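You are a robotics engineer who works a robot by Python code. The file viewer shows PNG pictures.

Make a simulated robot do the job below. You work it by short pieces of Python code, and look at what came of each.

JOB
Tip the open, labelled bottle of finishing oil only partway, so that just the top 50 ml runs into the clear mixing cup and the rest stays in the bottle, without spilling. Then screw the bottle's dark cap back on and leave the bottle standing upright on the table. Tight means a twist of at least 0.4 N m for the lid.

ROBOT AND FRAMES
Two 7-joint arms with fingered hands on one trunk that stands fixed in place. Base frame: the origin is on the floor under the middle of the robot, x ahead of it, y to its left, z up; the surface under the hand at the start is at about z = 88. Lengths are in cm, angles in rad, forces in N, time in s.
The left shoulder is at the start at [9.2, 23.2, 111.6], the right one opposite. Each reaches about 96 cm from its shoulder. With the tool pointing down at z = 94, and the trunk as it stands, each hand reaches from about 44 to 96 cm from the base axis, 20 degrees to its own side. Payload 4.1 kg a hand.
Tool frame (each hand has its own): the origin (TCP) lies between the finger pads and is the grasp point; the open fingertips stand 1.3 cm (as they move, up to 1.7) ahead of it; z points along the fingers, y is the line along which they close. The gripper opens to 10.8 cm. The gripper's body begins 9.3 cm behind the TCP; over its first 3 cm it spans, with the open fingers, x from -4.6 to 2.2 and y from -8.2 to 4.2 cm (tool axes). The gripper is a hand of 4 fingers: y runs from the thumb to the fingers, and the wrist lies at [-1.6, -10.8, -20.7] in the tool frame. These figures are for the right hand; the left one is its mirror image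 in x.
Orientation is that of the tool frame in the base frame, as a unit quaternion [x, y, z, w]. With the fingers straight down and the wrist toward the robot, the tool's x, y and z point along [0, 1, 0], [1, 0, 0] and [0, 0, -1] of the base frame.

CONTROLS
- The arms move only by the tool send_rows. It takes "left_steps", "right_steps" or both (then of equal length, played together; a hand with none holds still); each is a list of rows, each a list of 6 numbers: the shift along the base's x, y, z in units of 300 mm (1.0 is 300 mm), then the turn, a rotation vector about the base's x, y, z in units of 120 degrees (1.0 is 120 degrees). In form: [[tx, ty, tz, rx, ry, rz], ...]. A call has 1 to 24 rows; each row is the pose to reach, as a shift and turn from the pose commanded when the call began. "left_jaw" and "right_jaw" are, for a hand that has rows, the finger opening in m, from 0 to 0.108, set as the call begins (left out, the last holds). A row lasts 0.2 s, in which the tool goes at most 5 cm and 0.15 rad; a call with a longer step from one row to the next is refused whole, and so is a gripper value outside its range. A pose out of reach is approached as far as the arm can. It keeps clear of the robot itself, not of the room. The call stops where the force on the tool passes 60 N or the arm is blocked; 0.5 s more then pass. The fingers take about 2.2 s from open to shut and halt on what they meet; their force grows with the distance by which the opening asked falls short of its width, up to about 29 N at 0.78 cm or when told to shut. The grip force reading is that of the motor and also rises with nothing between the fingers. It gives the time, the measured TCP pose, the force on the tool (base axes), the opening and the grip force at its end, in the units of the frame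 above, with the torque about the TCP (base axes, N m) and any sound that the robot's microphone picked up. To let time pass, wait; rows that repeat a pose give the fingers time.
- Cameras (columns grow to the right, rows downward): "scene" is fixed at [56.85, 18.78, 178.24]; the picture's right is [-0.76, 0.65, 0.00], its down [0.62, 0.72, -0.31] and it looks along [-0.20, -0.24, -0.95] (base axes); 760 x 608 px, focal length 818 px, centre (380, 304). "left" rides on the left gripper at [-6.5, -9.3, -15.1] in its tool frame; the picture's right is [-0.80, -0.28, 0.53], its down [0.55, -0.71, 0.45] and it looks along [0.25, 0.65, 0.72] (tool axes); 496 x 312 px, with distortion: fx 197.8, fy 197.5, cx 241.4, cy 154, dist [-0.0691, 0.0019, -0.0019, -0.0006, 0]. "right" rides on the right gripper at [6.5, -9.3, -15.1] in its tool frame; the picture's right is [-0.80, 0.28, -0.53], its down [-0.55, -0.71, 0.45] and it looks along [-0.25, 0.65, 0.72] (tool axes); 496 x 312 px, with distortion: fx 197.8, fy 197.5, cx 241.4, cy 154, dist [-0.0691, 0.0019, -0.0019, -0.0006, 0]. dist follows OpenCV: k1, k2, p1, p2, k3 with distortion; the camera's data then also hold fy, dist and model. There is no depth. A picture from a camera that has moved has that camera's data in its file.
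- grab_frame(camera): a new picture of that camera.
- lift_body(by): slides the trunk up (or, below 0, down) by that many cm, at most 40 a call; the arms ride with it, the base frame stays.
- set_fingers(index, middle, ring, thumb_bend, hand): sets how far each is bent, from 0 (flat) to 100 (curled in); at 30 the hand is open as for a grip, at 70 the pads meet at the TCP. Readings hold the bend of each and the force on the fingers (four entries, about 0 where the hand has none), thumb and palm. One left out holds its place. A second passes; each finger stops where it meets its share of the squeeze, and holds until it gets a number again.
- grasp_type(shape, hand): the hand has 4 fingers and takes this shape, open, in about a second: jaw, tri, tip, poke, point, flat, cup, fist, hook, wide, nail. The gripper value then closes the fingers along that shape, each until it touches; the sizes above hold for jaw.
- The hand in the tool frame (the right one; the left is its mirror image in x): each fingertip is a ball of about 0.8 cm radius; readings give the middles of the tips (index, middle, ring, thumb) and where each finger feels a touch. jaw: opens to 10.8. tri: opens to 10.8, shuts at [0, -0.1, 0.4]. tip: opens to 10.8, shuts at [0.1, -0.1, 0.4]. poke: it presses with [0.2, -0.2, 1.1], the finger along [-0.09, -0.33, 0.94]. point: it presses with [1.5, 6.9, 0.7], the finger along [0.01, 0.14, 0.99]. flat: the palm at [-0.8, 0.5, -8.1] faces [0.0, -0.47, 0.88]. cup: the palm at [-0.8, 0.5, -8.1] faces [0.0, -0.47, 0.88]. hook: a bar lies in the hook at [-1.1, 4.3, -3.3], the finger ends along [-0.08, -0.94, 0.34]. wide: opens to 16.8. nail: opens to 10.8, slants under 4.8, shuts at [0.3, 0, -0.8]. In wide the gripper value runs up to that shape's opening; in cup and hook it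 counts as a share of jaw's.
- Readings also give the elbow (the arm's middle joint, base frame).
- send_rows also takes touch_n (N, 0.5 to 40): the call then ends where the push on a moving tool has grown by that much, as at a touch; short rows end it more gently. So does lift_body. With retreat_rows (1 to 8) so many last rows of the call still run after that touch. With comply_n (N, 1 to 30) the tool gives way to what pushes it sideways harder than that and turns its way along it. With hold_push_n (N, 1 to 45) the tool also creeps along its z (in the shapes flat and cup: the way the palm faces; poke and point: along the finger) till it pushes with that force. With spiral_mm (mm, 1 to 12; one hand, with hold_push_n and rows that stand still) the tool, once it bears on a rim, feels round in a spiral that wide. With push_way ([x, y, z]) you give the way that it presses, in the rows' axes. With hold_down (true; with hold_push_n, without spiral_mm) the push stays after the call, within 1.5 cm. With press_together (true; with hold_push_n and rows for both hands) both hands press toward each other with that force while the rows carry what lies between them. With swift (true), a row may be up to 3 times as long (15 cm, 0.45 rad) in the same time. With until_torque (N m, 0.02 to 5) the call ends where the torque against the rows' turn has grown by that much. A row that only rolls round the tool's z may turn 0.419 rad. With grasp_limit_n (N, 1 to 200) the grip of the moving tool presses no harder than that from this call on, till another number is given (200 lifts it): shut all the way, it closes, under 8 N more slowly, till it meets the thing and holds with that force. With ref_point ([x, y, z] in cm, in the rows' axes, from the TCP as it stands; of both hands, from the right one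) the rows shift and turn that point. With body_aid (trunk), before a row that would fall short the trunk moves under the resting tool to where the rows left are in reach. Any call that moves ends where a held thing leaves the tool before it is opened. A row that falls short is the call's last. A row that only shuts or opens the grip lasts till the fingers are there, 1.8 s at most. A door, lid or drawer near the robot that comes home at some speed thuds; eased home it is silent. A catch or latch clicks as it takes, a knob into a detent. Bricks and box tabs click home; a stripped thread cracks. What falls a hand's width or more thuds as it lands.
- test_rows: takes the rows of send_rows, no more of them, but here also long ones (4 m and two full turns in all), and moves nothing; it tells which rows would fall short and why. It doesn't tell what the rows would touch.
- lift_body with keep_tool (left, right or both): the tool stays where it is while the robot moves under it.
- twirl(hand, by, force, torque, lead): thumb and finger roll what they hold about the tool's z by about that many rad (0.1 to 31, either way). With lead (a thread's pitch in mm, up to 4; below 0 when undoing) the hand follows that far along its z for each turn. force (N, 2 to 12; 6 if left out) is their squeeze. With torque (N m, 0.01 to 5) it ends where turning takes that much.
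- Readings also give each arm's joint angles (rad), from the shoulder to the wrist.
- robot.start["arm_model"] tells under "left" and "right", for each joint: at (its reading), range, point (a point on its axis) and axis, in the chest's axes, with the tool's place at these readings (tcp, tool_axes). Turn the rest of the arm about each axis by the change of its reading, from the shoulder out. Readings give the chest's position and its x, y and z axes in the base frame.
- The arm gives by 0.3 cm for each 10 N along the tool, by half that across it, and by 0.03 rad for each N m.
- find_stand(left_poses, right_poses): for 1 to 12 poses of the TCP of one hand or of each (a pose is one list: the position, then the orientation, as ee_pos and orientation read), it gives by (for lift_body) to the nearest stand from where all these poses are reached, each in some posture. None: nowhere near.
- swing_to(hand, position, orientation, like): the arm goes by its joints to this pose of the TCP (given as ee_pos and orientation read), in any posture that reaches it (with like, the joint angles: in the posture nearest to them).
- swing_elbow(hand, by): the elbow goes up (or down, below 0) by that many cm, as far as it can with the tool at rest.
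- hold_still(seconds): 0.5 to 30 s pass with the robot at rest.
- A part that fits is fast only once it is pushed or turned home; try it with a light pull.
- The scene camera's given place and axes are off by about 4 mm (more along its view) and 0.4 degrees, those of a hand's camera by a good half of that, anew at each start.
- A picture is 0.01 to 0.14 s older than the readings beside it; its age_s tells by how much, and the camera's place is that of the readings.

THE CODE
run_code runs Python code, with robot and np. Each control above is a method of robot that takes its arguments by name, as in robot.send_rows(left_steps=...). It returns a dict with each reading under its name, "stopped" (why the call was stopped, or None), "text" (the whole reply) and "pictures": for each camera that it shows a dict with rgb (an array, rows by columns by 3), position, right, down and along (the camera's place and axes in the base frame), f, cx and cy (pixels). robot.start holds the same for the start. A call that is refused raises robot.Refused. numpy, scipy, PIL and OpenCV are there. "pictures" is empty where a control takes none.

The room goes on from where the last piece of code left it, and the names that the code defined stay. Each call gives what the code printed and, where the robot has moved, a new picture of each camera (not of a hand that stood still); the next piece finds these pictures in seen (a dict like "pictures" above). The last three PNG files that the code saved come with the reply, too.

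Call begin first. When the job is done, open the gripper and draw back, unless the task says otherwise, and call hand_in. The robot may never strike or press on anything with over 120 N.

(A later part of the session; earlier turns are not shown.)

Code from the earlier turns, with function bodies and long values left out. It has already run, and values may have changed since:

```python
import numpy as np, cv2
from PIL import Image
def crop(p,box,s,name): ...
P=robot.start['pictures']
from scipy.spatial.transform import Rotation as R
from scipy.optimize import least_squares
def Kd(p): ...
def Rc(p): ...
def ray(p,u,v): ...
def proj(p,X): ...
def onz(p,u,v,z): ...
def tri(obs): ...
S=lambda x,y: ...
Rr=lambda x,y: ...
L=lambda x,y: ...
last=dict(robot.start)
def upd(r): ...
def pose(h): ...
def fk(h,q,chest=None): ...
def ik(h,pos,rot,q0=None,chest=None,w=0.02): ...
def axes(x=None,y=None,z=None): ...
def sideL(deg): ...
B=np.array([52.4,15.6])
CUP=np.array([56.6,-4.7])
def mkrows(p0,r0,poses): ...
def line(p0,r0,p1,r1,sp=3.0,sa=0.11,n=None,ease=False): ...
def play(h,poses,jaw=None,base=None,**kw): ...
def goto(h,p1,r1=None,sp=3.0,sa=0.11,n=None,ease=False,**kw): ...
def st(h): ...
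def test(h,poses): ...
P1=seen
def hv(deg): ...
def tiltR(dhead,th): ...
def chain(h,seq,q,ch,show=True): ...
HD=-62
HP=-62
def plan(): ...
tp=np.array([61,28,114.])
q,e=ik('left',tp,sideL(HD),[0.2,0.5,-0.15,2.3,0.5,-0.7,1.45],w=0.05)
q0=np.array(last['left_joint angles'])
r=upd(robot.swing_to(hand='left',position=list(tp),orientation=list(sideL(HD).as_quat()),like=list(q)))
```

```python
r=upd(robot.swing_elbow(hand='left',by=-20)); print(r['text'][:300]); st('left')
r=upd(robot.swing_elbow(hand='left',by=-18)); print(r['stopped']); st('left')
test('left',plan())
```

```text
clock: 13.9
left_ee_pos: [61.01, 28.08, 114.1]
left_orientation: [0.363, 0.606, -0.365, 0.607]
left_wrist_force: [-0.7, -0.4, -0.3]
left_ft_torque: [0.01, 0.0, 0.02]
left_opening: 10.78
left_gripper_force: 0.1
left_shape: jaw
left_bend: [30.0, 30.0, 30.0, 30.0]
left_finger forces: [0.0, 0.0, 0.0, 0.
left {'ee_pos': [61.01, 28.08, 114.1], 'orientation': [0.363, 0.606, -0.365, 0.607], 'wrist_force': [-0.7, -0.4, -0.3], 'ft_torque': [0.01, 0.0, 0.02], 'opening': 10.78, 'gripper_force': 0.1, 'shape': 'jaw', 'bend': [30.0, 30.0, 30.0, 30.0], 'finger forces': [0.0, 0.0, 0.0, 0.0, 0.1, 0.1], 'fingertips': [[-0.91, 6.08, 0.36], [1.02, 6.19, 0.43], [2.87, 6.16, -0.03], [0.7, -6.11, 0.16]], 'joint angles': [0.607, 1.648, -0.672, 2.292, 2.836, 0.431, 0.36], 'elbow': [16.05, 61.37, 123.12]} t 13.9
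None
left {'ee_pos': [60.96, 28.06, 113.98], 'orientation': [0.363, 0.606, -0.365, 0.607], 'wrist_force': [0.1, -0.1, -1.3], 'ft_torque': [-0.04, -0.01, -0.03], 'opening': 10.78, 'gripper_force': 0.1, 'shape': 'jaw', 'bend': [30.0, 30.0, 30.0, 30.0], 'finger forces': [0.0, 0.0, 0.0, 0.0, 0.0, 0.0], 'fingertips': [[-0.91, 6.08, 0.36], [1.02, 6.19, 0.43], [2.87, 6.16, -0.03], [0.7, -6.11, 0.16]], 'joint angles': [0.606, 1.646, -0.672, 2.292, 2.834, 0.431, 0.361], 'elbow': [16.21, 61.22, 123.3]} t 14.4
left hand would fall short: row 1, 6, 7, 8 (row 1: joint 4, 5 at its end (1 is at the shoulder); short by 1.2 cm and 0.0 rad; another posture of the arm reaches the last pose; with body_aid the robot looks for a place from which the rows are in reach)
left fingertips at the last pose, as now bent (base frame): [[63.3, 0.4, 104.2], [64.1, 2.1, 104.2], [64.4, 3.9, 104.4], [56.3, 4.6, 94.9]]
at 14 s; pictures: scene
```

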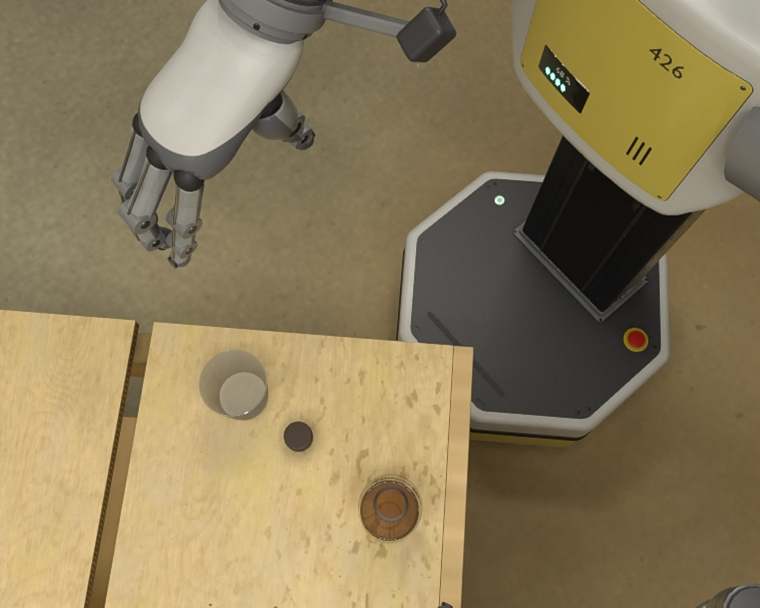

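```python
r=upd(robot.lift_body(by=18)); print(r['stopped'],last['chest position']); st('left')
for HD,HP in ((-62,-62),(-55,-55),(-50,-50),(-60,-45)):
    print(HD,HP); test('left',plan())
HD=HP=-55
chain('left',[('now',*pose('left'))]+[(i,*s) for i,s in enumerate(plan())],np.array(last['left_joint angles']),None);
```

```text
None [0.58, 0.13, 136.83]
left {'ee_pos': [61.06, 27.98, 132.04], 'orientation': [0.363, 0.606, -0.365, 0.607], 'wrist_force': [0.3, 0.3, -0.2], 'ft_torque': [-0.01, -0.05, 0.0], 'opening': 10.78, 'gripper_force': 0.0, 'shape': 'jaw', 'bend': [30.0, 30.0, 30.0, 30.0], 'finger forces': [0.2, 0.0, 0.0, 0.0, 0.0, 0.0], 'fingertips': [[-0.91, 6.08, 0.36], [1.02, 6.19, 0.43], [2.87, 6.16, -0.03], [0.7, -6.11, 0.16]], 'joint angles': [0.618, 1.653, -0.684, 2.295, 2.831, 0.435, 0.37], 'elbow': [16.1, 61.21, 141.6]} t 17.2
-62 -62
every row is in reach
left fingertips at the last pose, as now bent (base frame): [[63.2, 0.4, 104.1], [64.0, 2.2, 104.1], [64.3, 4.0, 104.3], [56.2, 4.6, 94.9]]
-55 -55
every row is in reach
left fingertips at the last pose, as now bent (base frame): [[62.5, 1.2, 104.1], [63.1, 3.0, 104.1], [63.2, 4.9, 104.3], [55.1, 4.5, 94.9]]
-50 -50
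every row is in reach
left fingertips at the last pose, as now bent (base frame): [[62.0, 1.7, 104.1], [62.4, 3.6, 104.1], [62.4, 5.4, 104.3], [54.3, 4.4, 94.9]]
-60 -45
every row is in reach
left fingertips at the last pose, as now bent (base frame): [[61.4, 2.2, 104.1], [61.6, 4.0, 104.1], [61.5, 5.9, 104.3], [53.5, 4.2, 94.9]]
   now [ 0.62  1.64 -0.69  2.28  2.83  0.43  0.37] 0.0 el [ 17.  61. 141.] wr [ 42.  41. 130.]
   0 [-0.11  1.29 -0.84  2.37  1.85  0.82  0.5 ] 0.0 el [  6.  60. 124.] wr [ 24.  38. 104.]
   1 [-0.08  1.1  -0.93  2.15  1.67  0.78  0.58] 0.0 el [  7.  57. 117.] wr [25. 36. 96.]
   2 [ 0.12  0.85 -0.97  2.03  1.89  0.74  0.31] 0.0 el [ 13.  51. 110.] wr [32. 26. 94.]
   3 [ 0.17  0.95 -0.94  2.2   2.1   0.79  0.17] 0.0 el [ 15.  53. 113.] wr [ 32.  26. 100.]
   4 [ 0.52  0.63 -1.13  2.08  2.38  1.05 -0.63] 0.0 el [ 28.  43. 110.] wr [ 37.  10. 104.]
   5 [ 0.64  0.7  -1.25  2.1   2.42  1.15 -1.05] 0.0 el [ 31.  44. 113.] wr [ 37.  12. 104.]
   6 [ 0.7   0.71 -1.31  2.1   2.43  1.21 -1.27] 0.0 el [ 33.  44. 115.] wr [ 37.  11. 105.]
   7 [ 0.75  0.69 -1.37  2.1   2.45  1.27 -1.47] 0.0 el [ 34.  43. 116.] wr [ 37.  11. 105.]
at 17 s; pictures: scene, right, left
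```

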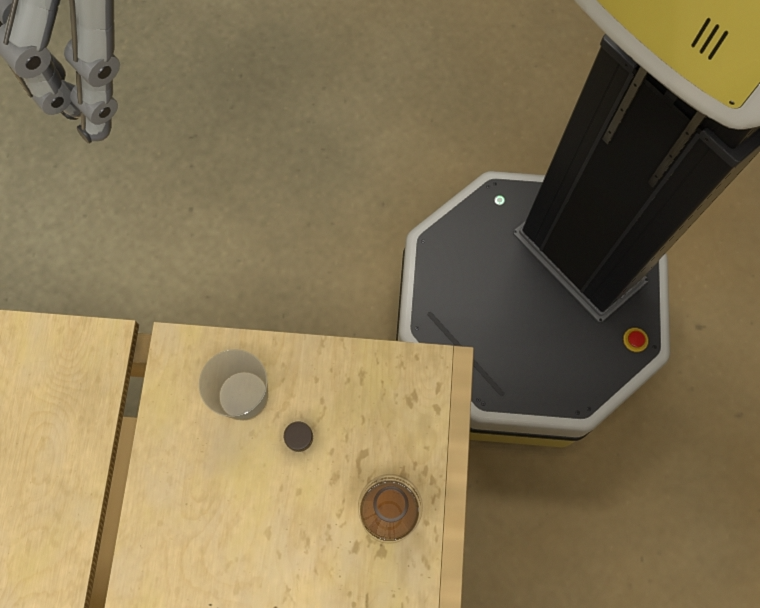

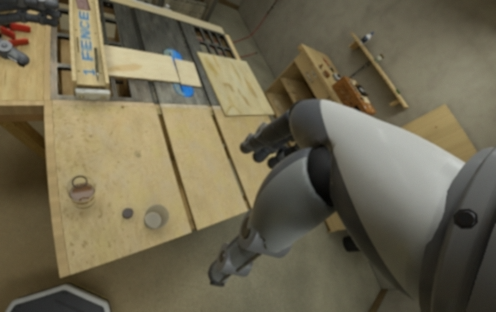

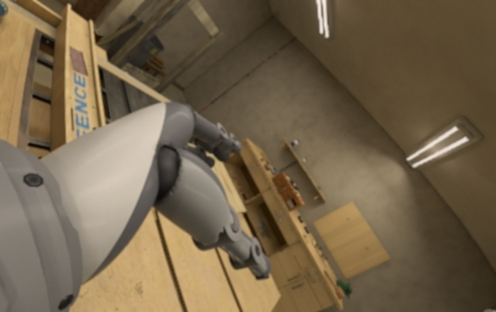

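```python
P2=seen
for uv in [(45,103),(0,108),(57,276),(0,215)]: print(onz(P2['right'],*uv,88.3))
HD=HP=-55
r=goto('left',np.r_[B,116]-hv(HD)*14,sideL(HD))
r=goto('left',np.r_[B,103]-hv(HD)*14,sideL(HD)); st('left')
```

```text
[71.868 46.362 88.3  ]
[62.16  53.356 88.3  ]
[32.95   8.893 88.3  ]
[38.674 29.499 88.3  ]
left {'ee_pos': [44.41, 27.0, 102.92], 'orientation': [0.328, 0.628, -0.326, 0.626], 'wrist_force': [0.4, -0.3, -0.3], 'ft_torque': [-0.02, 0.03, -0.03], 'opening': 10.78, 'gripper_force': 0.1, 'shape': 'jaw', 'bend': [30.0, 30.0, 30.0, 30.0], 'finger forces': [0.0, 0.1, 0.0, 0.1, 0.0, 0.0], 'fingertips': [[-0.91, 6.08, 0.36], [1.02, 6.19, 0.43], [2.87, 6.16, -0.03], [0.7, -6.11, 0.16]], 'joint angles': [-0.496, 0.707, -0.079, 2.222, 2.412, 0.002, -0.244], 'elbow': [-8.24, 47.8, 110.46]} t 21.6
at 22 s; pictures: scene, left
```

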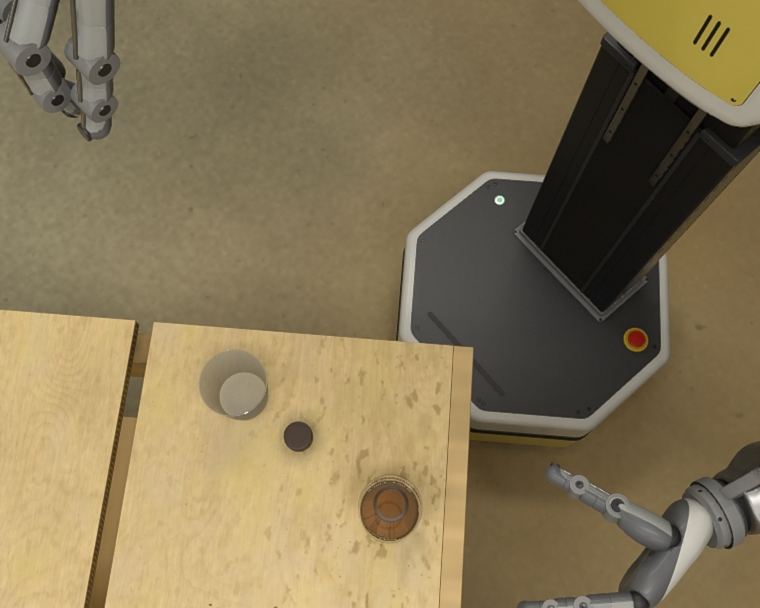

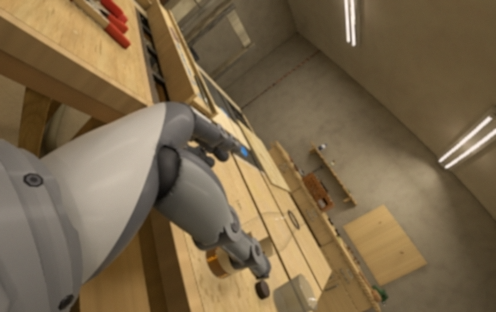

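```python
VL=[seen['left']]
r=goto('left',np.r_[B,92]-hv(HD)*15,sideL(HD)); st('left')
VL.append(robot.grab_frame(camera='left')['pictures']['left'])
crop(VL[-1],(180,120,380,312),5,'a.png')
CAMR=np.array([6.5,-9.3,-15.1]); 
p,rr=pose('right'); RCt=(rr.inv().as_matrix()@Rc(P2['right']).T)  # columns: right, down, along in tool
print(RCt, rr.inv().apply(P2['right']['position']-p))
def viewpose(target,head,dep,dist,pix,roll):
    # camera sees target at pixel pix from heading/depression; roll 0 = tool x horizontal to the left
    v=hv(head)*np.cos(np.radians(dep))-np.array([0,0,np.sin(np.radians(dep))])
    d=RCt@np.array([(pix[0]-241.4)/197.8,(pix[1]-154)/197.5,1]); d/=np.linalg.norm(d)
    A=axes(x=[1,0,0],z=d); Bm=axes(x=hv(head+90),z=v)
    rot=R.from_rotvec(v*np.radians(roll))*Bm*A.inv()
    return np.array(target)-v*dist-rot.apply(CAMR),rot
box=np.array([[x,y,z] for x in(-5.1,2.6) for y in(-7,0,7.8) for z in(-10,-5,1.3)])
for roll in (-30,0,30,60,90):
  for dep in (10,20):
    p,rot=viewpose(np.r_[CUP,92],25,dep,17,(135,160),roll)
    W=p+rot.apply(box); out=(W[:,:2]-[33.2,7.5])@[-0.72,-0.69]
    cl=np.maximum(out,W[:,2]-88.5).min(); cc=np.linalg.norm(W[:,:2]-CUP,axis=1).min()
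    q,e=ik('right',p,rot); pts=fk('right',q)[2]
    print(roll,dep,p.round(1),'table',cl.round(1),'cup',cc.round(1),q.round(2),round(e,2),pts[3].round(0),pts[5].round(0))
```

```text
left {'ee_pos': [43.79, 27.88, 91.91], 'orientation': [0.325, 0.628, -0.329, 0.625], 'wrist_force': [0.4, 0.7, 0.3], 'ft_torque': [0.0, -0.04, -0.03], 'opening': 10.78, 'gripper_force': 0.1, 'shape': 'jaw', 'bend': [30.0, 30.0, 30.0, 30.0], 'finger forces': [0.0, 0.0, 0.1, 0.1, 0.1, 0.0], 'fingertips': [[-0.91, 6.08, 0.36], [1.02, 6.19, 0.43], [2.87, 6.16, -0.03], [0.7, -6.11, 0.16]], 'joint angles': [-0.471, 0.379, 0.051, 1.88, 2.302, -0.41, -0.361], 'elbow': [-8.42, 37.68, 104.41]} t 22.9
[[-0.799 -0.548 -0.248]
 [ 0.283 -0.706  0.649]
 [-0.531  0.448  0.719]] [  6.509  -9.181 -15.166]
-30 10 [ 60.  -10.6  98.3] table 2.7 cup 0.9 [ 0.24  0.77 -0.55  1.83 -2.86  0.08 -3.  ] 9.36 [ 18. -49. 110.] [ 43. -26. 106.]
-30 20 [ 61.  -10.1  98.1] table 3.1 cup 1.9 [ 0.33  0.77 -0.6   1.88 -2.86  0.34 -3.  ] 6.86 [ 21. -49. 111.] [ 44. -24. 108.]
0 10 [ 60.3 -12.9  94.1] table -0.9 cup 6.3 [-0.    0.43 -0.32  1.69 -2.86 -0.05 -3.  ] 2.1 [ 10. -39. 102.] [ 39. -23.  97.]
0 20 [ 60.6 -12.8  94.1] table -0.4 cup 5.7 [ 0.04  0.44 -0.31  1.78 -2.86  0.24 -3.  ] 1.83 [ 11. -39. 102.] [ 40. -22. 101.]
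30 10 [ 59.4 -13.1  89.4] table -3.3 cup 4.3 [-0.07  0.27 -0.24  1.58 -2.81 -0.06 -2.75] 0.0 [  7. -33. 100.] [ 38. -21.  93.]
30 20 [ 59.  -13.3  89.6] table -2.7 cup 5.2 [-0.08  0.24 -0.18  1.71 -2.86  0.25 -2.76] 0.0 [  7. -33. 100.] [ 38. -21.  98.]
60 10 [ 57.7 -11.1  85.4] table -5.3 cup 3.4 [-0.09  0.2  -0.26  1.45 -2.57 -0.07 -2.54] 0.0 [  6. -31.  99.] [ 36. -19.  90.]
60 20 [ 56.7 -11.6  85.8] table -3.8 cup 4.6 [-0.14  0.14 -0.15  1.66 -2.86  0.3  -2.37] 0.0 [  5. -29.  99.] [ 36. -19.  95.]
90 10 [55.6 -7.4 83.2] table -6.2 cup 1.5 [-0.12  0.13 -0.28  1.39 -2.39 -0.02 -2.29] 0.0 [  5. -28.  99.] [ 35. -16.  89.]
90 20 [54.2 -8.1 83.7] table -4.6 cup 2.0 [-0.19  0.05 -0.15  1.64 -2.86  0.38 -1.96] 0.0 [  3. -25.  99.] [ 34. -16.  93.]
at 23 s; pictures: scene, left, a.png
```

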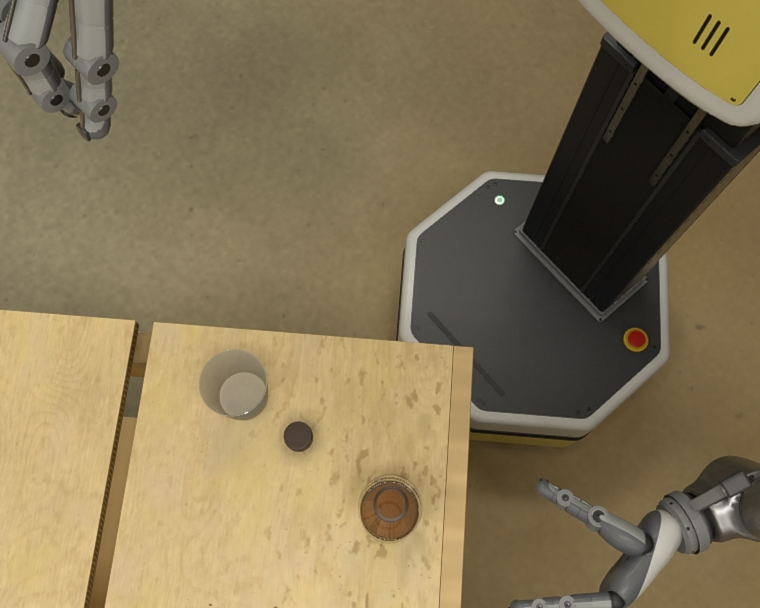

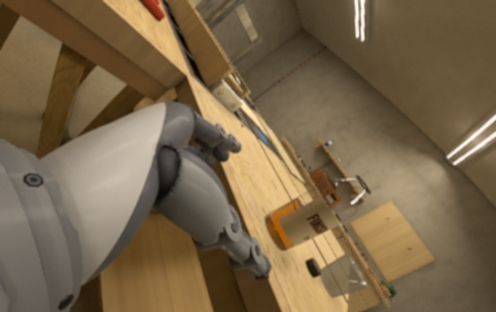

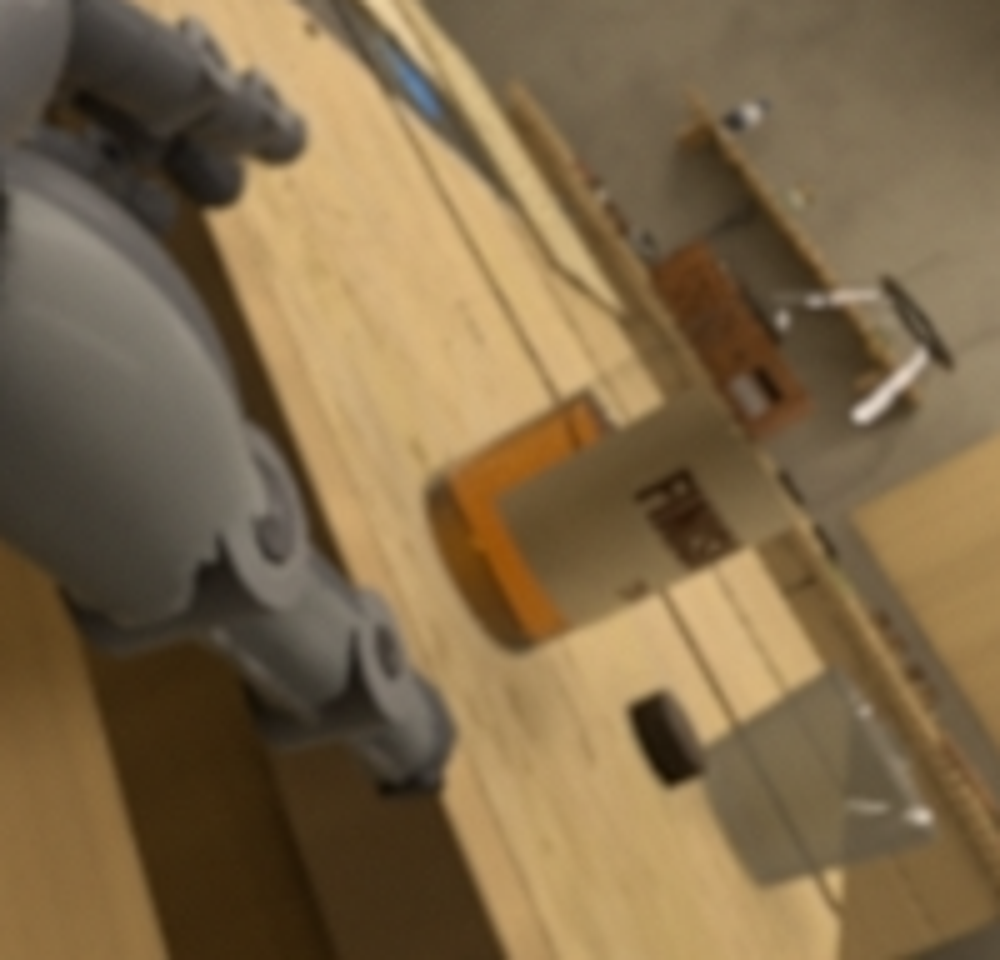

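```python
def grab(cam,n=1):
    ps=[robot.grab_frame(camera=cam)['pictures'][cam] for i in range(n)]
    p=dict(ps[-1]); p['rgb']=np.mean([x['rgb'] for x in ps],0).round().astype(np.uint8); return p
def rect(p,c,hw,z0,z1,s=50,name=None,grid=True,curves=(),gain=1.0):
    v=np.r_[np.array(c[:2])-p['position'][:2],0]; v/=np.linalg.norm(v); u=np.cross(v,[0,0,1])
    a=np.arange(-hw,hw,1/s); z=np.arange(z1,z0,-1/s); A,Z=np.meshgrid(a,z)
    X=np.r_[c[:2],0]+A[...,None]*u+Z[...,None]*np.array([0,0,1])
    uv=proj(p,X.reshape(-1,3)).reshape(*A.shape,2).astype(np.float32)
    im=cv2.remap(p['rgb'],uv[...,0],uv[...,1],cv2.INTER_CUBIC)
    im=np.clip(im*gain,0,255).astype(np.uint8)
    if grid:
        for zz in range(int(np.ceil(z0)),int(z1)+1):
            y=int((z1-zz)*s); cv2.putText(im,str(zz),(0,y+4),0,0.45,(0,255,255),1)
            for aa in range(-int(hw),int(hw)+1): cv2.circle(im,(int((aa+hw)*s),y),1,(0,255,255) if aa else (255,0,0),-1)
    o=p['position']
    for C in curves:
        d=np.atleast_2d(C)-o; t=((np.r_[c[:2],0]-o)@v)/(d@v); Y=o+d*t[:,None]
        for y in Y: cv2.circle(im,(int(round(((y-np.r_[c[:2],0])@u+hw)*s)),int(round((z1-y[2])*s))),1,(0,255,0),-1)
    if name: Image.fromarray(im).save(name)
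    return im
VL[-1]=grab('left',6)
print(VL[-1]['position'])
rect(VL[-1],B,6,86,106,50,'a.png',gain=1.2);
rect(VL[-1],CUP,6,86,98,60,'b.png',gain=1.2);
```

```text
[27.47 35.09 98.53]
at 23 s; pictures: a.png, b.png
```

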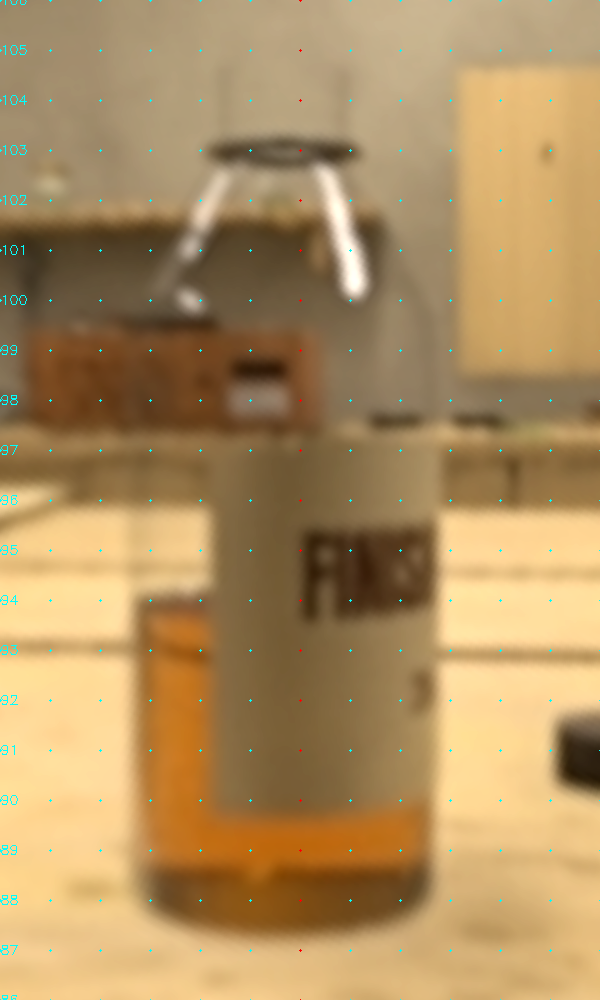

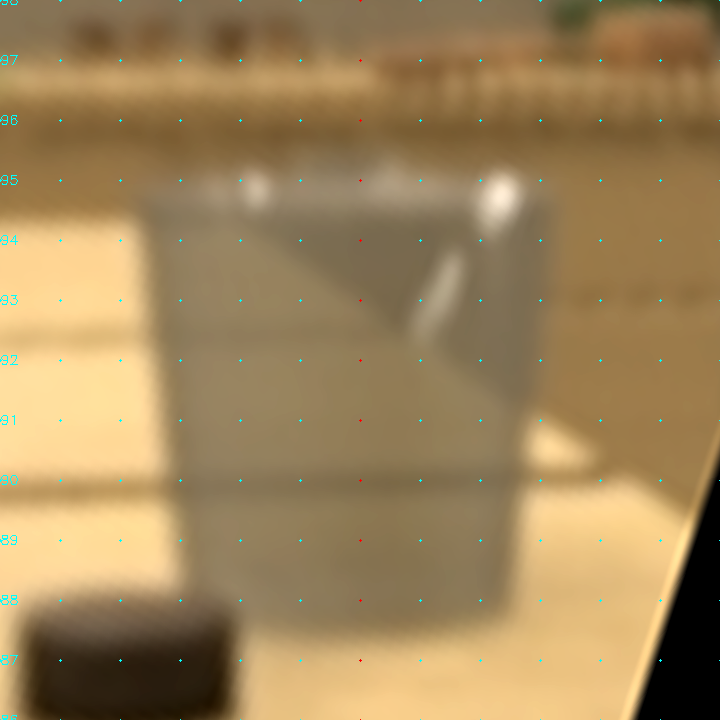

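```python
rng=np.random.default_rng(0)
fl=np.array([0,-0.607,-0.795])
cloud=[(np.array(c),r_) for c,r_ in [([0.9,6.1,0.4],1),([-2.8,6.2,0],1),([-0.7,-6.1,0.2],1),([0.9,6.5,-3],1.4),([-3,6.5,-3],1.4),([-0.5,-5.5,-4],1.5),([-1.3,1,-9],4),([-1.3,-3.5,-11],4.2),([-1.6,-7,-16],5),([-1.6,-10.8,-20.7],6),([6.5,-9.3,-15.1],3)]]
CP=np.array([c for c,_ in cloud]);CR=np.array([r_ for _,r_ in cloud])
res=[]
for i in range(4000):
    head,dep,dist,pix,roll=rng.uniform(10,80),rng.uniform(8,22),rng.uniform(15,22),(rng.uniform(80,150),rng.uniform(80,240)),rng.uniform(-60,120)
    p,rot=viewpose(np.r_[CUP,92],head,dep,dist,pix,roll)
    W=p+rot.apply(CP); out=(W[:,:2]-[33.2,7.5])@[-0.72,-0.69]
    cl=(np.hypot(np.maximum(out,0),np.maximum(W[:,2]-88.2,0))-CR).min(); cc=(np.linalg.norm(W[:,:2]-CUP,axis=1)-CR).min()-3.4
    if cl>2.5 and cc>4: res.append((dist+dep*0.15,head,dep,dist,pix,roll,cl,cc,p,rot))
res.sort(key=lambda x:x[0]); print(len(res))
for x in res[:14]:
    p,rot=x[-2:]
    q,e=ik('right',p,rot); q2,e2=ik('right',p,rot,[0.6,0.9,-0.9,1.8,0,-0.5,0])
    print(np.round(x[1:4],0),np.round(x[4]),round(x[5]),np.round(x[6:8],1),p.round(0),q.round(1),round(e,1),q2.round(1),round(e2,1))
```

```text
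136
[12.  9. 16.] [100.  87.] -16 [3.4 5. ] [ 57. -18.  95.] [ 1.5  0.1 -2.5  1.8 -2.9  2.  -0.5] 0.0 [ 0.2  0.5 -1.   1.7 -1.2 -1.1  1.5] 0.0
[14. 14. 16.] [98. 86.] -15 [3.4 4.7] [ 58. -18.  95.] [ 1.5  0.2 -2.5  1.8 -2.9  1.9 -0.6] 0.0 [ 0.1  0.5 -0.9  1.7 -1.1 -1.   1.3] 0.0
[18. 18. 15.] [83. 91.] -14 [3.2 4.3] [ 60. -18.  95.] [ 1.6  0.1 -2.6  1.8 -2.9  1.8 -0.5] 0.3 [ 0.1  0.5 -0.8  1.7 -1.1 -0.9  1.3] 0.0
[14. 10. 17.] [ 87. 239.] 13 [2.8 4.8] [ 58. -14.  98.] [-0.1  0.2 -0.2  1.6 -2.9 -0.5 -3. ] 2.9 [-0.2 -0.1 -0.3  1.7  0.3  0.4 -0.3] 0.0
[38. 13. 17.] [100.  82.] -22 [2.8 4.4] [ 63. -16.  96.] [ 0.2  0.7 -0.4  1.8 -2.9  0.2 -3. ] 6.7 [ 0.3  0.7 -0.9  1.6 -1.3 -0.6  1.6] 0.0
[12.  8. 17.] [106.  87.] 2 [3.6 7.6] [ 55. -18.  91.] [ 1.4  0.1 -2.5  1.8 -2.9  1.9 -0.2] 0.0 [ 0.1  0.5 -0.9  1.7 -1.2 -1.1  1.8] 0.0
[20. 12. 17.] [ 83. 113.] -16 [3.7 4.8] [ 59. -17.  97.] [ 1.6  0.1 -2.6  1.9 -2.9  2.  -0.5] 3.5 [ 0.2  0.6 -1.   1.7 -1.3 -1.   1.6] 0.0
[76. 13. 17.] [ 83. 180.] 0 [2.7 4.5] [67. -8. 97.] [ 0.8  0.7 -1.2  1.1 -2.7 -0.9 -2.5] 0.0 [ 0.6  0.7 -1.1  1.2  0.3  0.7  0.5] 0.0
[11. 19. 16.] [103.  85.] -6 [3.8 5.6] [ 57. -18.  93.] [ 1.5  0.3 -2.4  1.9 -2.9  1.8 -0.6] 0.0 [ 0.   0.3 -0.7  1.8 -1.  -1.   1.2] 0.0
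[11. 12. 17.] [ 99. 110.] -9 [3.4 5.7] [ 56. -17.  95.] [ 1.5  0.1 -2.6  1.8 -2.8  2.  -0.4] 0.0 [ 0.1  0.5 -1.   1.7 -1.2 -1.1  1.6] 0.0
[35.  9. 18.] [86. 99.] -22 [3.9 4.3] [ 61. -17.  98.] [ 0.1  0.7 -0.4  1.8 -2.9  0.  -3. ] 8.6 [ 0.4  0.8 -1.2  1.6 -1.4 -0.9  1.9] 0.0
[70. 14. 17.] [ 91. 193.] 3 [2.7 4.3] [66. -9. 97.] [ 0.7  0.8 -1.1  1.2 -2.7 -0.8 -2.5] 0.0 [ 0.5  0.7 -1.   1.3  0.4  0.6  0.4] 0.0
[17. 11. 18.] [133.  87.] -1 [3.  6.5] [ 57. -17.  90.] [ 1.5  0.1 -2.6  1.8 -2.9  1.8 -0.3] 2.3 [-0.1  0.3 -0.6  1.7 -1.1 -0.6  1.4] 0.0
[11. 10. 18.] [136.  94.] -15 [3.6 4.8] [ 56. -17.  93.] [ 1.5  0.1 -2.6  1.9 -2.9  1.9 -0.5] 0.0 [ 0.1  0.5 -0.9  1.7 -1.2 -1.   1.4] 0.0
at 23 s; pictures: none, as the robot has not moved
```

```python
pv,rv=viewpose(np.r_[CUP,92],20,13,17.5,(100,110),-3)
W=pv+rv.apply(CP); out=(W[:,:2]-[33.2,7.5])@[-0.72,-0.69]
print(pv,rv.as_matrix(),(np.hypot(np.maximum(out,0),np.maximum(W[:,2]-88.2,0))-CR).round(1),W.round(0))
hi=pv+[-2,-5,18]
test('right',line(*pose('right'),hi,rv,n=12)+line(hi,rv,pv,rv,n=6))
```

```text
[ 58.026 -17.34   93.504] [[-0.003  0.673  0.74 ]
 [ 0.992  0.097 -0.084]
 [-0.128  0.733 -0.668]] [ 8.4  9.2  2.1 10.6 11.1  4.6  8.8  8.4 11.2 13.8  7.5] [[ 62. -16.  98.]
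 [ 62. -20.  98.]
 [ 54. -19.  89.]
 [ 60. -16. 100.]
 [ 60. -19. 101.]
 [ 51. -18.  92.]
 [ 52. -18. 100.]
 [ 48. -18.  98.]
 [ 41. -18.  99.]
 [ 35. -18. 100.]
 [ 41. -11.  96.]]
right hand would fall short: row 8, 9, 10, 11, 12, 13, 14, 15, 16, 17, 18 (row 8: joint 4 at its end (1 is at the shoulder); short by 3.0 cm and 0.07 rad; another posture of the arm reaches the last pose; with body_aid the robot looks for a place from which the rows are in reach)
right fingertips at the last pose, as now bent (base frame): [[62.3, -16.0, 97.7], [62.4, -17.9, 98.0], [62.1, -19.7, 98.5], [53.9, -18.8, 89.1]]
at 23 s; pictures: scene
```

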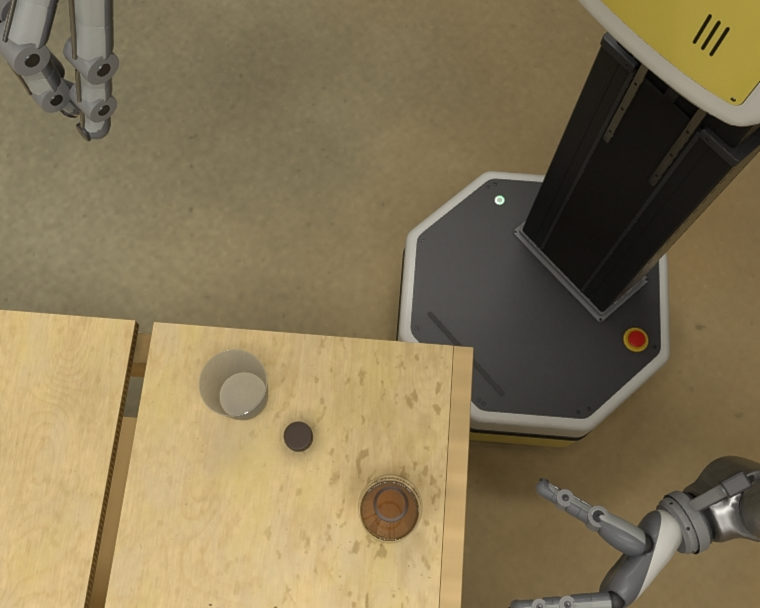

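```python
p0,r0=pose('right'); m1=np.array([58,-17,108.]); m2=pv+[0,0,8]
test('right',line(p0,r0,m1,r0,n=6)+line(m1,r0,m2,rv,n=10)+line(m2,rv,pv,rv,n=4))
for s in ([0.1,0.5,-0.9,1.7,-1.1,-1.0,1.4],[0.2,0.6,-0.5,1.8,2,1,-1.6],[0,0.2,-0.3,1.7,0.3,0.3,-0.3]):
    q,e=ik('right',pv,rv,s);print(q,e,fk('right',q)[2][3])
chain('right',[(0,p0,r0),(1,m1,r0),(2,m2,rv),(3,pv,rv)],np.array(last['right_joint angles']),None);
```

```text
right hand would fall short: row 14, 15, 16, 17, 18, 19, 20 (row 14: joint 3, 5 at its end (1 is at the shoulder); short by 0.8 cm and 0.087 rad; another posture of the arm reaches the last pose; with body_aid the robot looks for a place from which the rows are in reach)
right fingertips at the last pose, as now bent (base frame): [[62.3, -16.0, 97.7], [62.4, -17.9, 98.0], [62.1, -19.7, 98.5], [53.9, -18.8, 89.1]]
[ 0.108  0.575 -0.88   1.7   -1.205 -0.862  1.684] 1.3097005964586555e-05 [ 13.213 -42.546 104.002]
[ 0.146  0.644 -0.769  2.051  2.303  0.952 -1.872] 1.4635383681339219e-05 [ 14.855 -44.912 105.808]
[-0.23  -0.33  -0.113  1.865 -0.079 -0.195 -0.39 ] 2.3740581990393703e-05 [  2.506 -11.075 101.059]
   0 [ 1.86  0.96 -0.94  1.92 -1.63  1.81 -1.8 ] 0.0 el [ 39. -40. 156.] wr [ 38.  -8. 165.]
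   1 [ 1.2   1.06 -1.24  2.01 -2.29  1.26 -1.82] 0.0 el [ 37. -49. 136.] wr [ 47. -19. 129.]
   2 [ 1.7   0.17 -2.57  2.05 -2.86  1.91 -0.28] 1.72 el [ 47. -16. 140.] wr [ 35. -16. 108.]
   3 [ 1.53  0.11 -2.57  1.85 -2.86  1.88 -0.32] 3.25 el [ 46. -16. 133.] wr [ 35. -15. 101.]
at 23 s; pictures: scene
```

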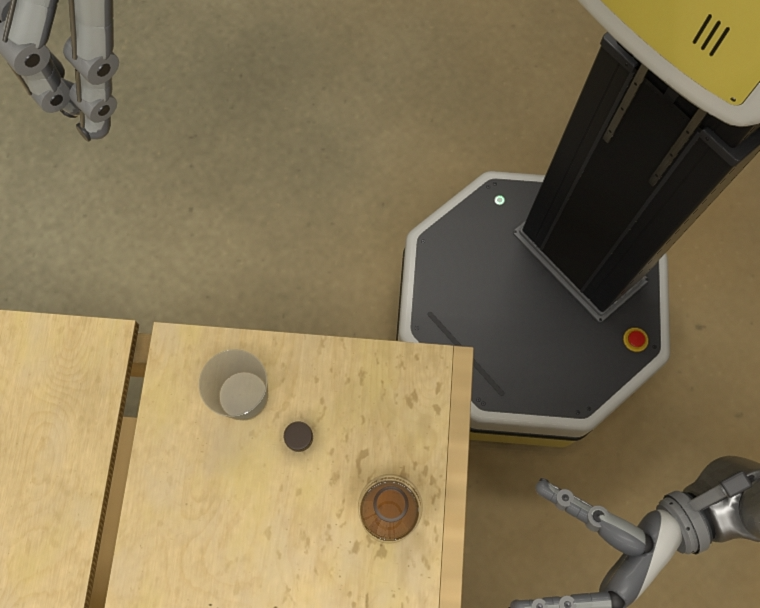

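```python
r=goto('right',[56,-24,128],jaw=0.06)
hi=pv+[2,-7,20]
q,e=ik('right',hi,rv,[0.3,0.8,-0.8,2.1,-1.2,-1.1,1.7]); print(q,e)
try:
    r=upd(robot.swing_to(hand='right',position=list(hi),orientation=list(rv.as_quat()),like=list(q)))
    print(r['stopped'])
except robot.Refused as ex: print(ex)
st('right')
test('right',line(*pose('right'),pv,rv,n=8))
```

```text
[ 0.353  0.987 -0.911  2.214 -0.637 -1.123  1.439] 2.0169958068209456e-05
None
right {'ee_pos': [59.94, -24.28, 113.41], 'orientation': [0.626, 0.666, 0.244, 0.324], 'wrist_force': [-0.4, -0.6, 0.4], 'ft_torque': [-0.01, 0.01, -0.03], 'opening': 6.01, 'gripper_force': 0.1, 'shape': 'jaw', 'bend': [48.0, 48.0, 48.0, 48.0], 'finger forces': [0.1, 0.0, 0.1, 0.0, 0.1, 0.0], 'fingertips': [[0.9, 3.81, 0.42], [-0.98, 3.76, 0.39], [-2.67, 3.86, 0.02], [-0.35, -3.78, 0.24]], 'joint angles': [0.391, 1.028, -0.965, 2.231, -0.637, -1.154, 1.489], 'elbow': [20.99, -54.52, 117.49]} t 29.7
every row is in reach
right fingertips at the last pose, as now bent (base frame): [[61.0, -16.2, 96.0], [61.0, -18.1, 96.3], [60.7, -19.7, 96.7], [55.8, -18.2, 90.6]]
at 30 s; pictures: scene, right
```

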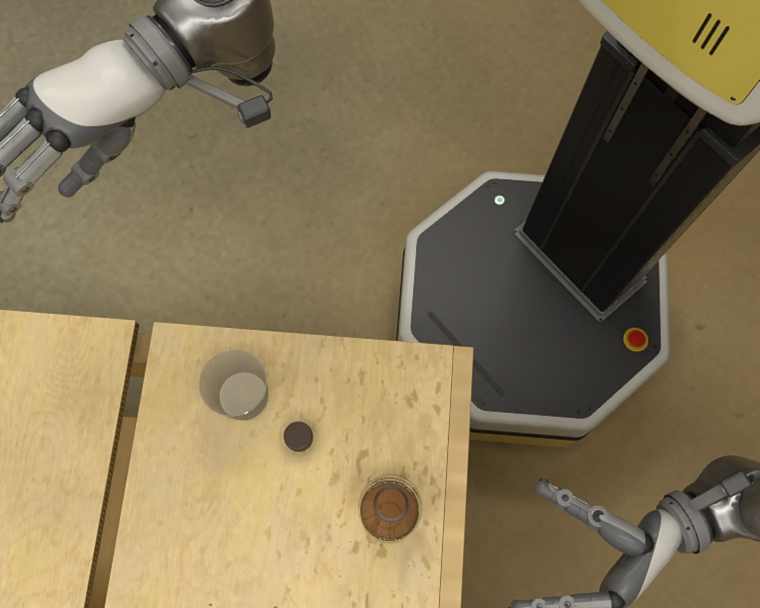

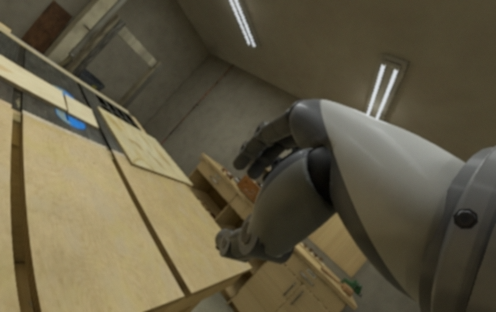

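```python
VR=[]
r=goto('right',pv+[0,0,7],rv,jaw=0.03); VR.append(grab('right',6))
r=goto('right',pv,rv,sp=1.5); st('right'); VR.append(grab('right',8))
print(VR[-1]['position'])
rect(VR[0],CUP,6,85,98,60,'a.png',gain=1.3);
rect(VR[1],CUP,6,85,98,60,'b.png',gain=1.3);
```

```text
right {'ee_pos': [57.95, -17.25, 93.37], 'orientation': [0.626, 0.663, 0.247, 0.327], 'wrist_force': [0.0, 0.4, -0.3], 'ft_torque': [0.04, 0.0, -0.01], 'opening': 3.0, 'gripper_force': 0.0, 'shape': 'jaw', 'bend': [59.0, 59.0, 59.0, 59.0], 'finger forces': [0.0, 0.0, 0.0, 0.0, 0.0, 0.0], 'fingertips': [[0.88, 2.2, 0.43], [-0.97, 2.33, 0.42], [-2.7, 2.28, 0.0], [-0.02, -2.23, 0.31]], 'joint angles': [0.281, 0.705, -1.154, 1.719, -1.108, -1.086, 1.817], 'elbow': [19.19, -45.76, 107.74]} t 33.5
[ 40.47 -10.54  95.71]
at 34 s; pictures: scene, right, a.png, b.png
```

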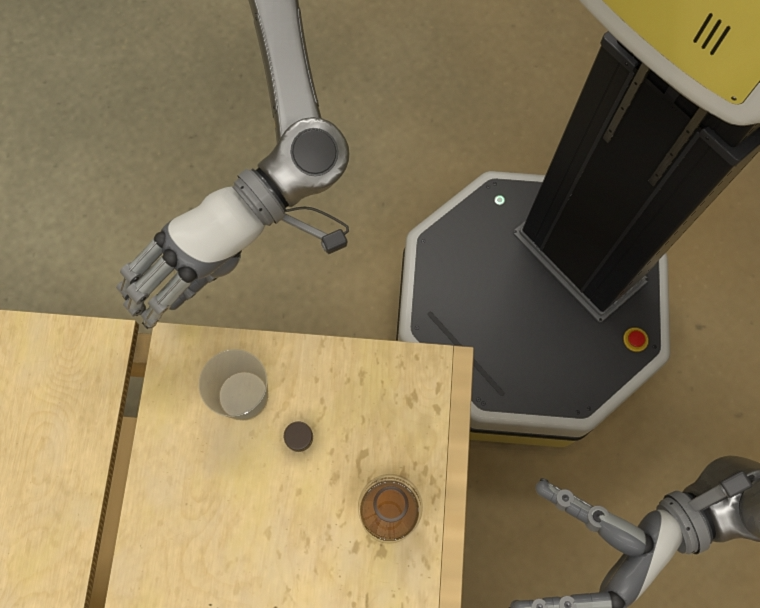

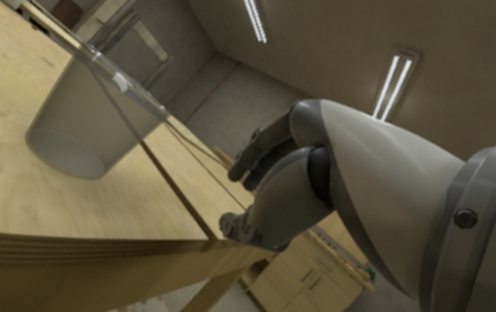

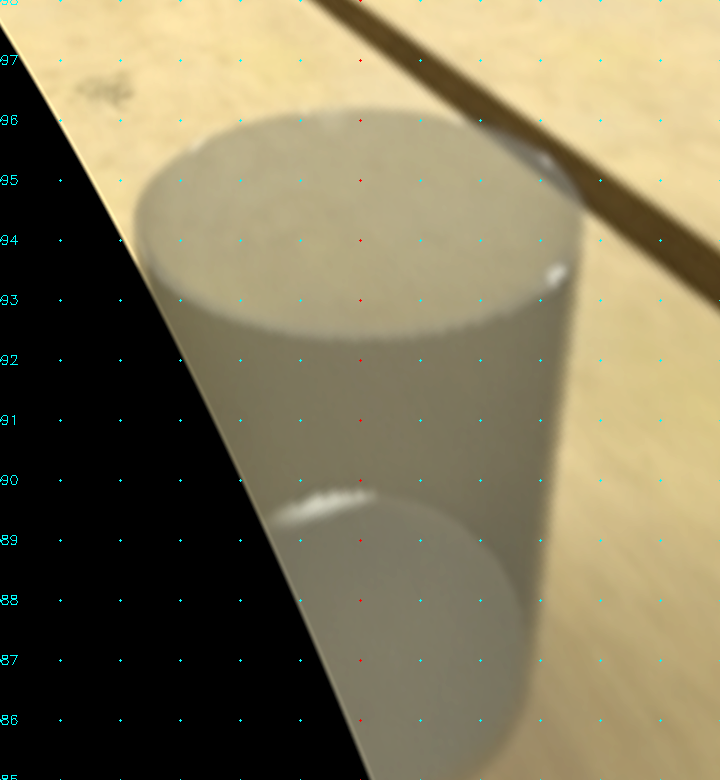

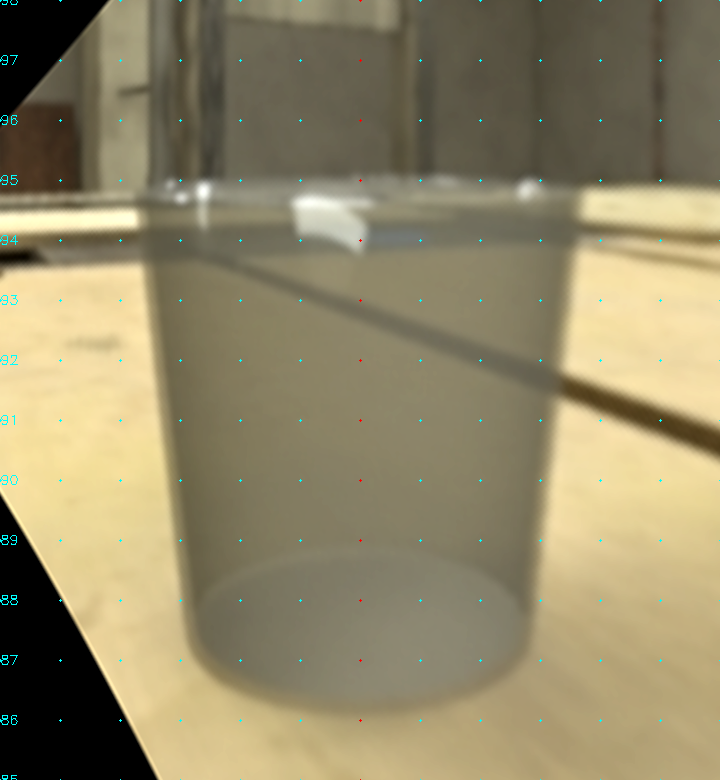

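```python
from scipy.ndimage import map_coordinates, gaussian_filter1d
SC=grab('scene',6)
views=[('scene',SC),('right',P['right']),('left',P['left']),('right',P1['right']),('left',P1['left']),('right',P2['right']),('left',VL[1]),('right',VR[0]),('right',VR[1])]
names=['zt','cx','cy','crt','crb','ch','kx','ky','kr','kh','bx','by','rz','rr']
g0=np.array([88.0,56.3,-4.8,3.47,2.72,7.0,54.6,3.0,1.55,1.6,52.5,15.8,103.0,1.4])
def corr(p,c):
    q=dict(p); M=Rc(p); q['position']=np.array(p['position'])+M.T@c[:3]
    M2=R.from_rotvec(c[3:6]).as_matrix().T@M; q['right'],q['down'],q['along']=M2; return q
ci={'scene':0,'left':1,'right':2}
def circ(x,y,z,r,a): return np.c_[x+r*np.cos(a),y+r*np.sin(a),np.full(len(a),z)]
def silang(x,y,z0,r0,z1,r1,o):
    d=np.hypot(o[0]-x,o[1]-y); k=(r1-r0)/(z1-z0); ro=r0+k*(o[2]-z0)
    return np.arctan2(o[1]-y,o[0]-x),np.arccos(np.clip(ro/d,-1,1))
def curves(g,o):
    G=dict(zip(names,g)); out={}
    for nm,x,y,r0,r1,h in (('cup',G['cx'],G['cy'],G['crb'],G['crt'],G['ch']),('cap',G['kx'],G['ky'],G['kr'],G['kr'],G['kh'])):
        a0,da=silang(x,y,G['zt'],r0,G['zt']+h,r1,o)
        out[nm+'_bot']=circ(x,y,G['zt'],r0,a0+np.linspace(-da,da,14)*.9)
        out[nm+'_top']=circ(x,y,G['zt']+h,r1,a0+np.pi+np.linspace(-1,1,16)*(np.pi-da)*.9)
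        if nm=='cup':
            t=np.linspace(.1,.9,10)
            for s in(-1,1):
                a=a0+s*da; rr=r0+(r1-r0)*t; out[nm+'_s%d'%s]=np.c_[x+rr*np.cos(a),y+rr*np.sin(a),G['zt']+h*t]
    out['ring']=circ(G['bx'],G['by'],G['rz'],G['rr'],np.linspace(0,2*np.pi,24,endpoint=False))
    return out
def edges(p,X,valley,w):
    uv=proj(p,X); t=np.gradient(uv,axis=0); t/=np.linalg.norm(t,axis=1)[:,None]+1e-9; n=np.c_[-t[:,1],t[:,0]]
    s=np.arange(-w-2,w+2.01,.1); im=p['rgb'].astype(float)[...,:2].mean(2); H,W=im.shape
    pts=uv[:,None]+s[None,:,None]*n[:,None]
    pr=map_coordinates(im,[pts[...,1],pts[...,0]],order=3,mode='nearest')
    sc=gaussian_filter1d(pr,7,axis=1,order=2)*100 if valley else np.abs(gaussian_filter1d(pr,5,axis=1,order=1))*10
    sc[:,np.abs(s)>w]=0; j=sc.argmax(1)
    ok=(sc.max(1)>4)&(np.abs(s[j])<w-.15)&(uv[:,0]>4)&(uv[:,0]<W-4)&(uv[:,1]>4)&(uv[:,1]<H-4)
    return uv+s[j][:,None]*n,n,ok
skip={(6,'cup_top'),(8,'cup_top'),(6,'ring')}
x=np.r_[g0,np.zeros(18)]; NG=len(g0)
sig=np.r_[[.3,.3,.5,.006,.006,.006],np.tile([.18,.18,.25,.003,.003,.003],2)]
for it,w in enumerate((5,4,3,2,2,1.5)):
    obs=[]
    for i,(c,p) in enumerate(views):
        q=corr(p,x[NG+6*ci[c]:][:6])
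        for k,X in curves(x[:NG],q['position']).items():
            if (i,k) in skip: continue
            if ((X-q['position'])@q['along']).min()<3: continue
            obs.append((i,k,*edges(q,X,k=='ring',w)))
    def f(x):
        qs=[corr(p,x[NG+6*ci[c]:][:6]) for c,p in views]; cs=[curves(x[:NG],q['position']) for q in qs]
        return np.concatenate([(((proj(qs[i],cs[i][k])-t)*n).sum(1))[ok] for i,k,t,n,ok in obs]+[x[NG:]/sig*1.0])
    s=least_squares(f,x,loss='soft_l1',f_scale=.5); x=s.x
    print(w,np.median(np.abs(s.fun)).round(2),len(s.fun))
G=dict(zip(names,x[:NG].round(2))); print(G); CC=x[NG:].reshape(3,6); print(CC)
cal=lambda c,p:corr(p,CC[ci[c]])
q=cal('right',VR[1]); rect(q,[G['cx'],G['cy']],6,85,98,60,'a.png',gain=1.3,curves=[v for k,v in curves(x[:NG],q['position']).items() if 'cup' in k]);
q=cal('left',VL[1]); rect(q,[G['bx'],G['by']],6,86,106,50,'b.png',gain=1.2,curves=curves(x[:NG],q['position']).values());
```

```text
5 0.3 737
4 0.25 769
3 0.22 764
2 0.22 762
2 0.21 761
1.5 0.22 755
{'zt': np.float64(88.15), 'cx': np.float64(56.74), 'cy': np.float64(-4.99), 'crt': np.float64(3.53), 'crb': np.float64(2.75), 'ch': np.float64(7.02), 'kx': np.float64(54.99), 'ky': np.float64(2.73), 'kr': np.float64(1.55), 'kh': np.float64(1.36), 'bx': np.float64(52.91), 'by': np.float64(15.54), 'rz': np.float64(102.94), 'rr': np.float64(1.45)}
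[[ 0.058  0.158 -0.593 -0.003  0.001  0.008]
 [ 0.052 -0.126 -0.236 -0.001  0.008  0.003]
 [-0.01  -0.268  0.7   -0.006  0.003 -0.002]]
at 34 s; pictures: a.png, b.png
```

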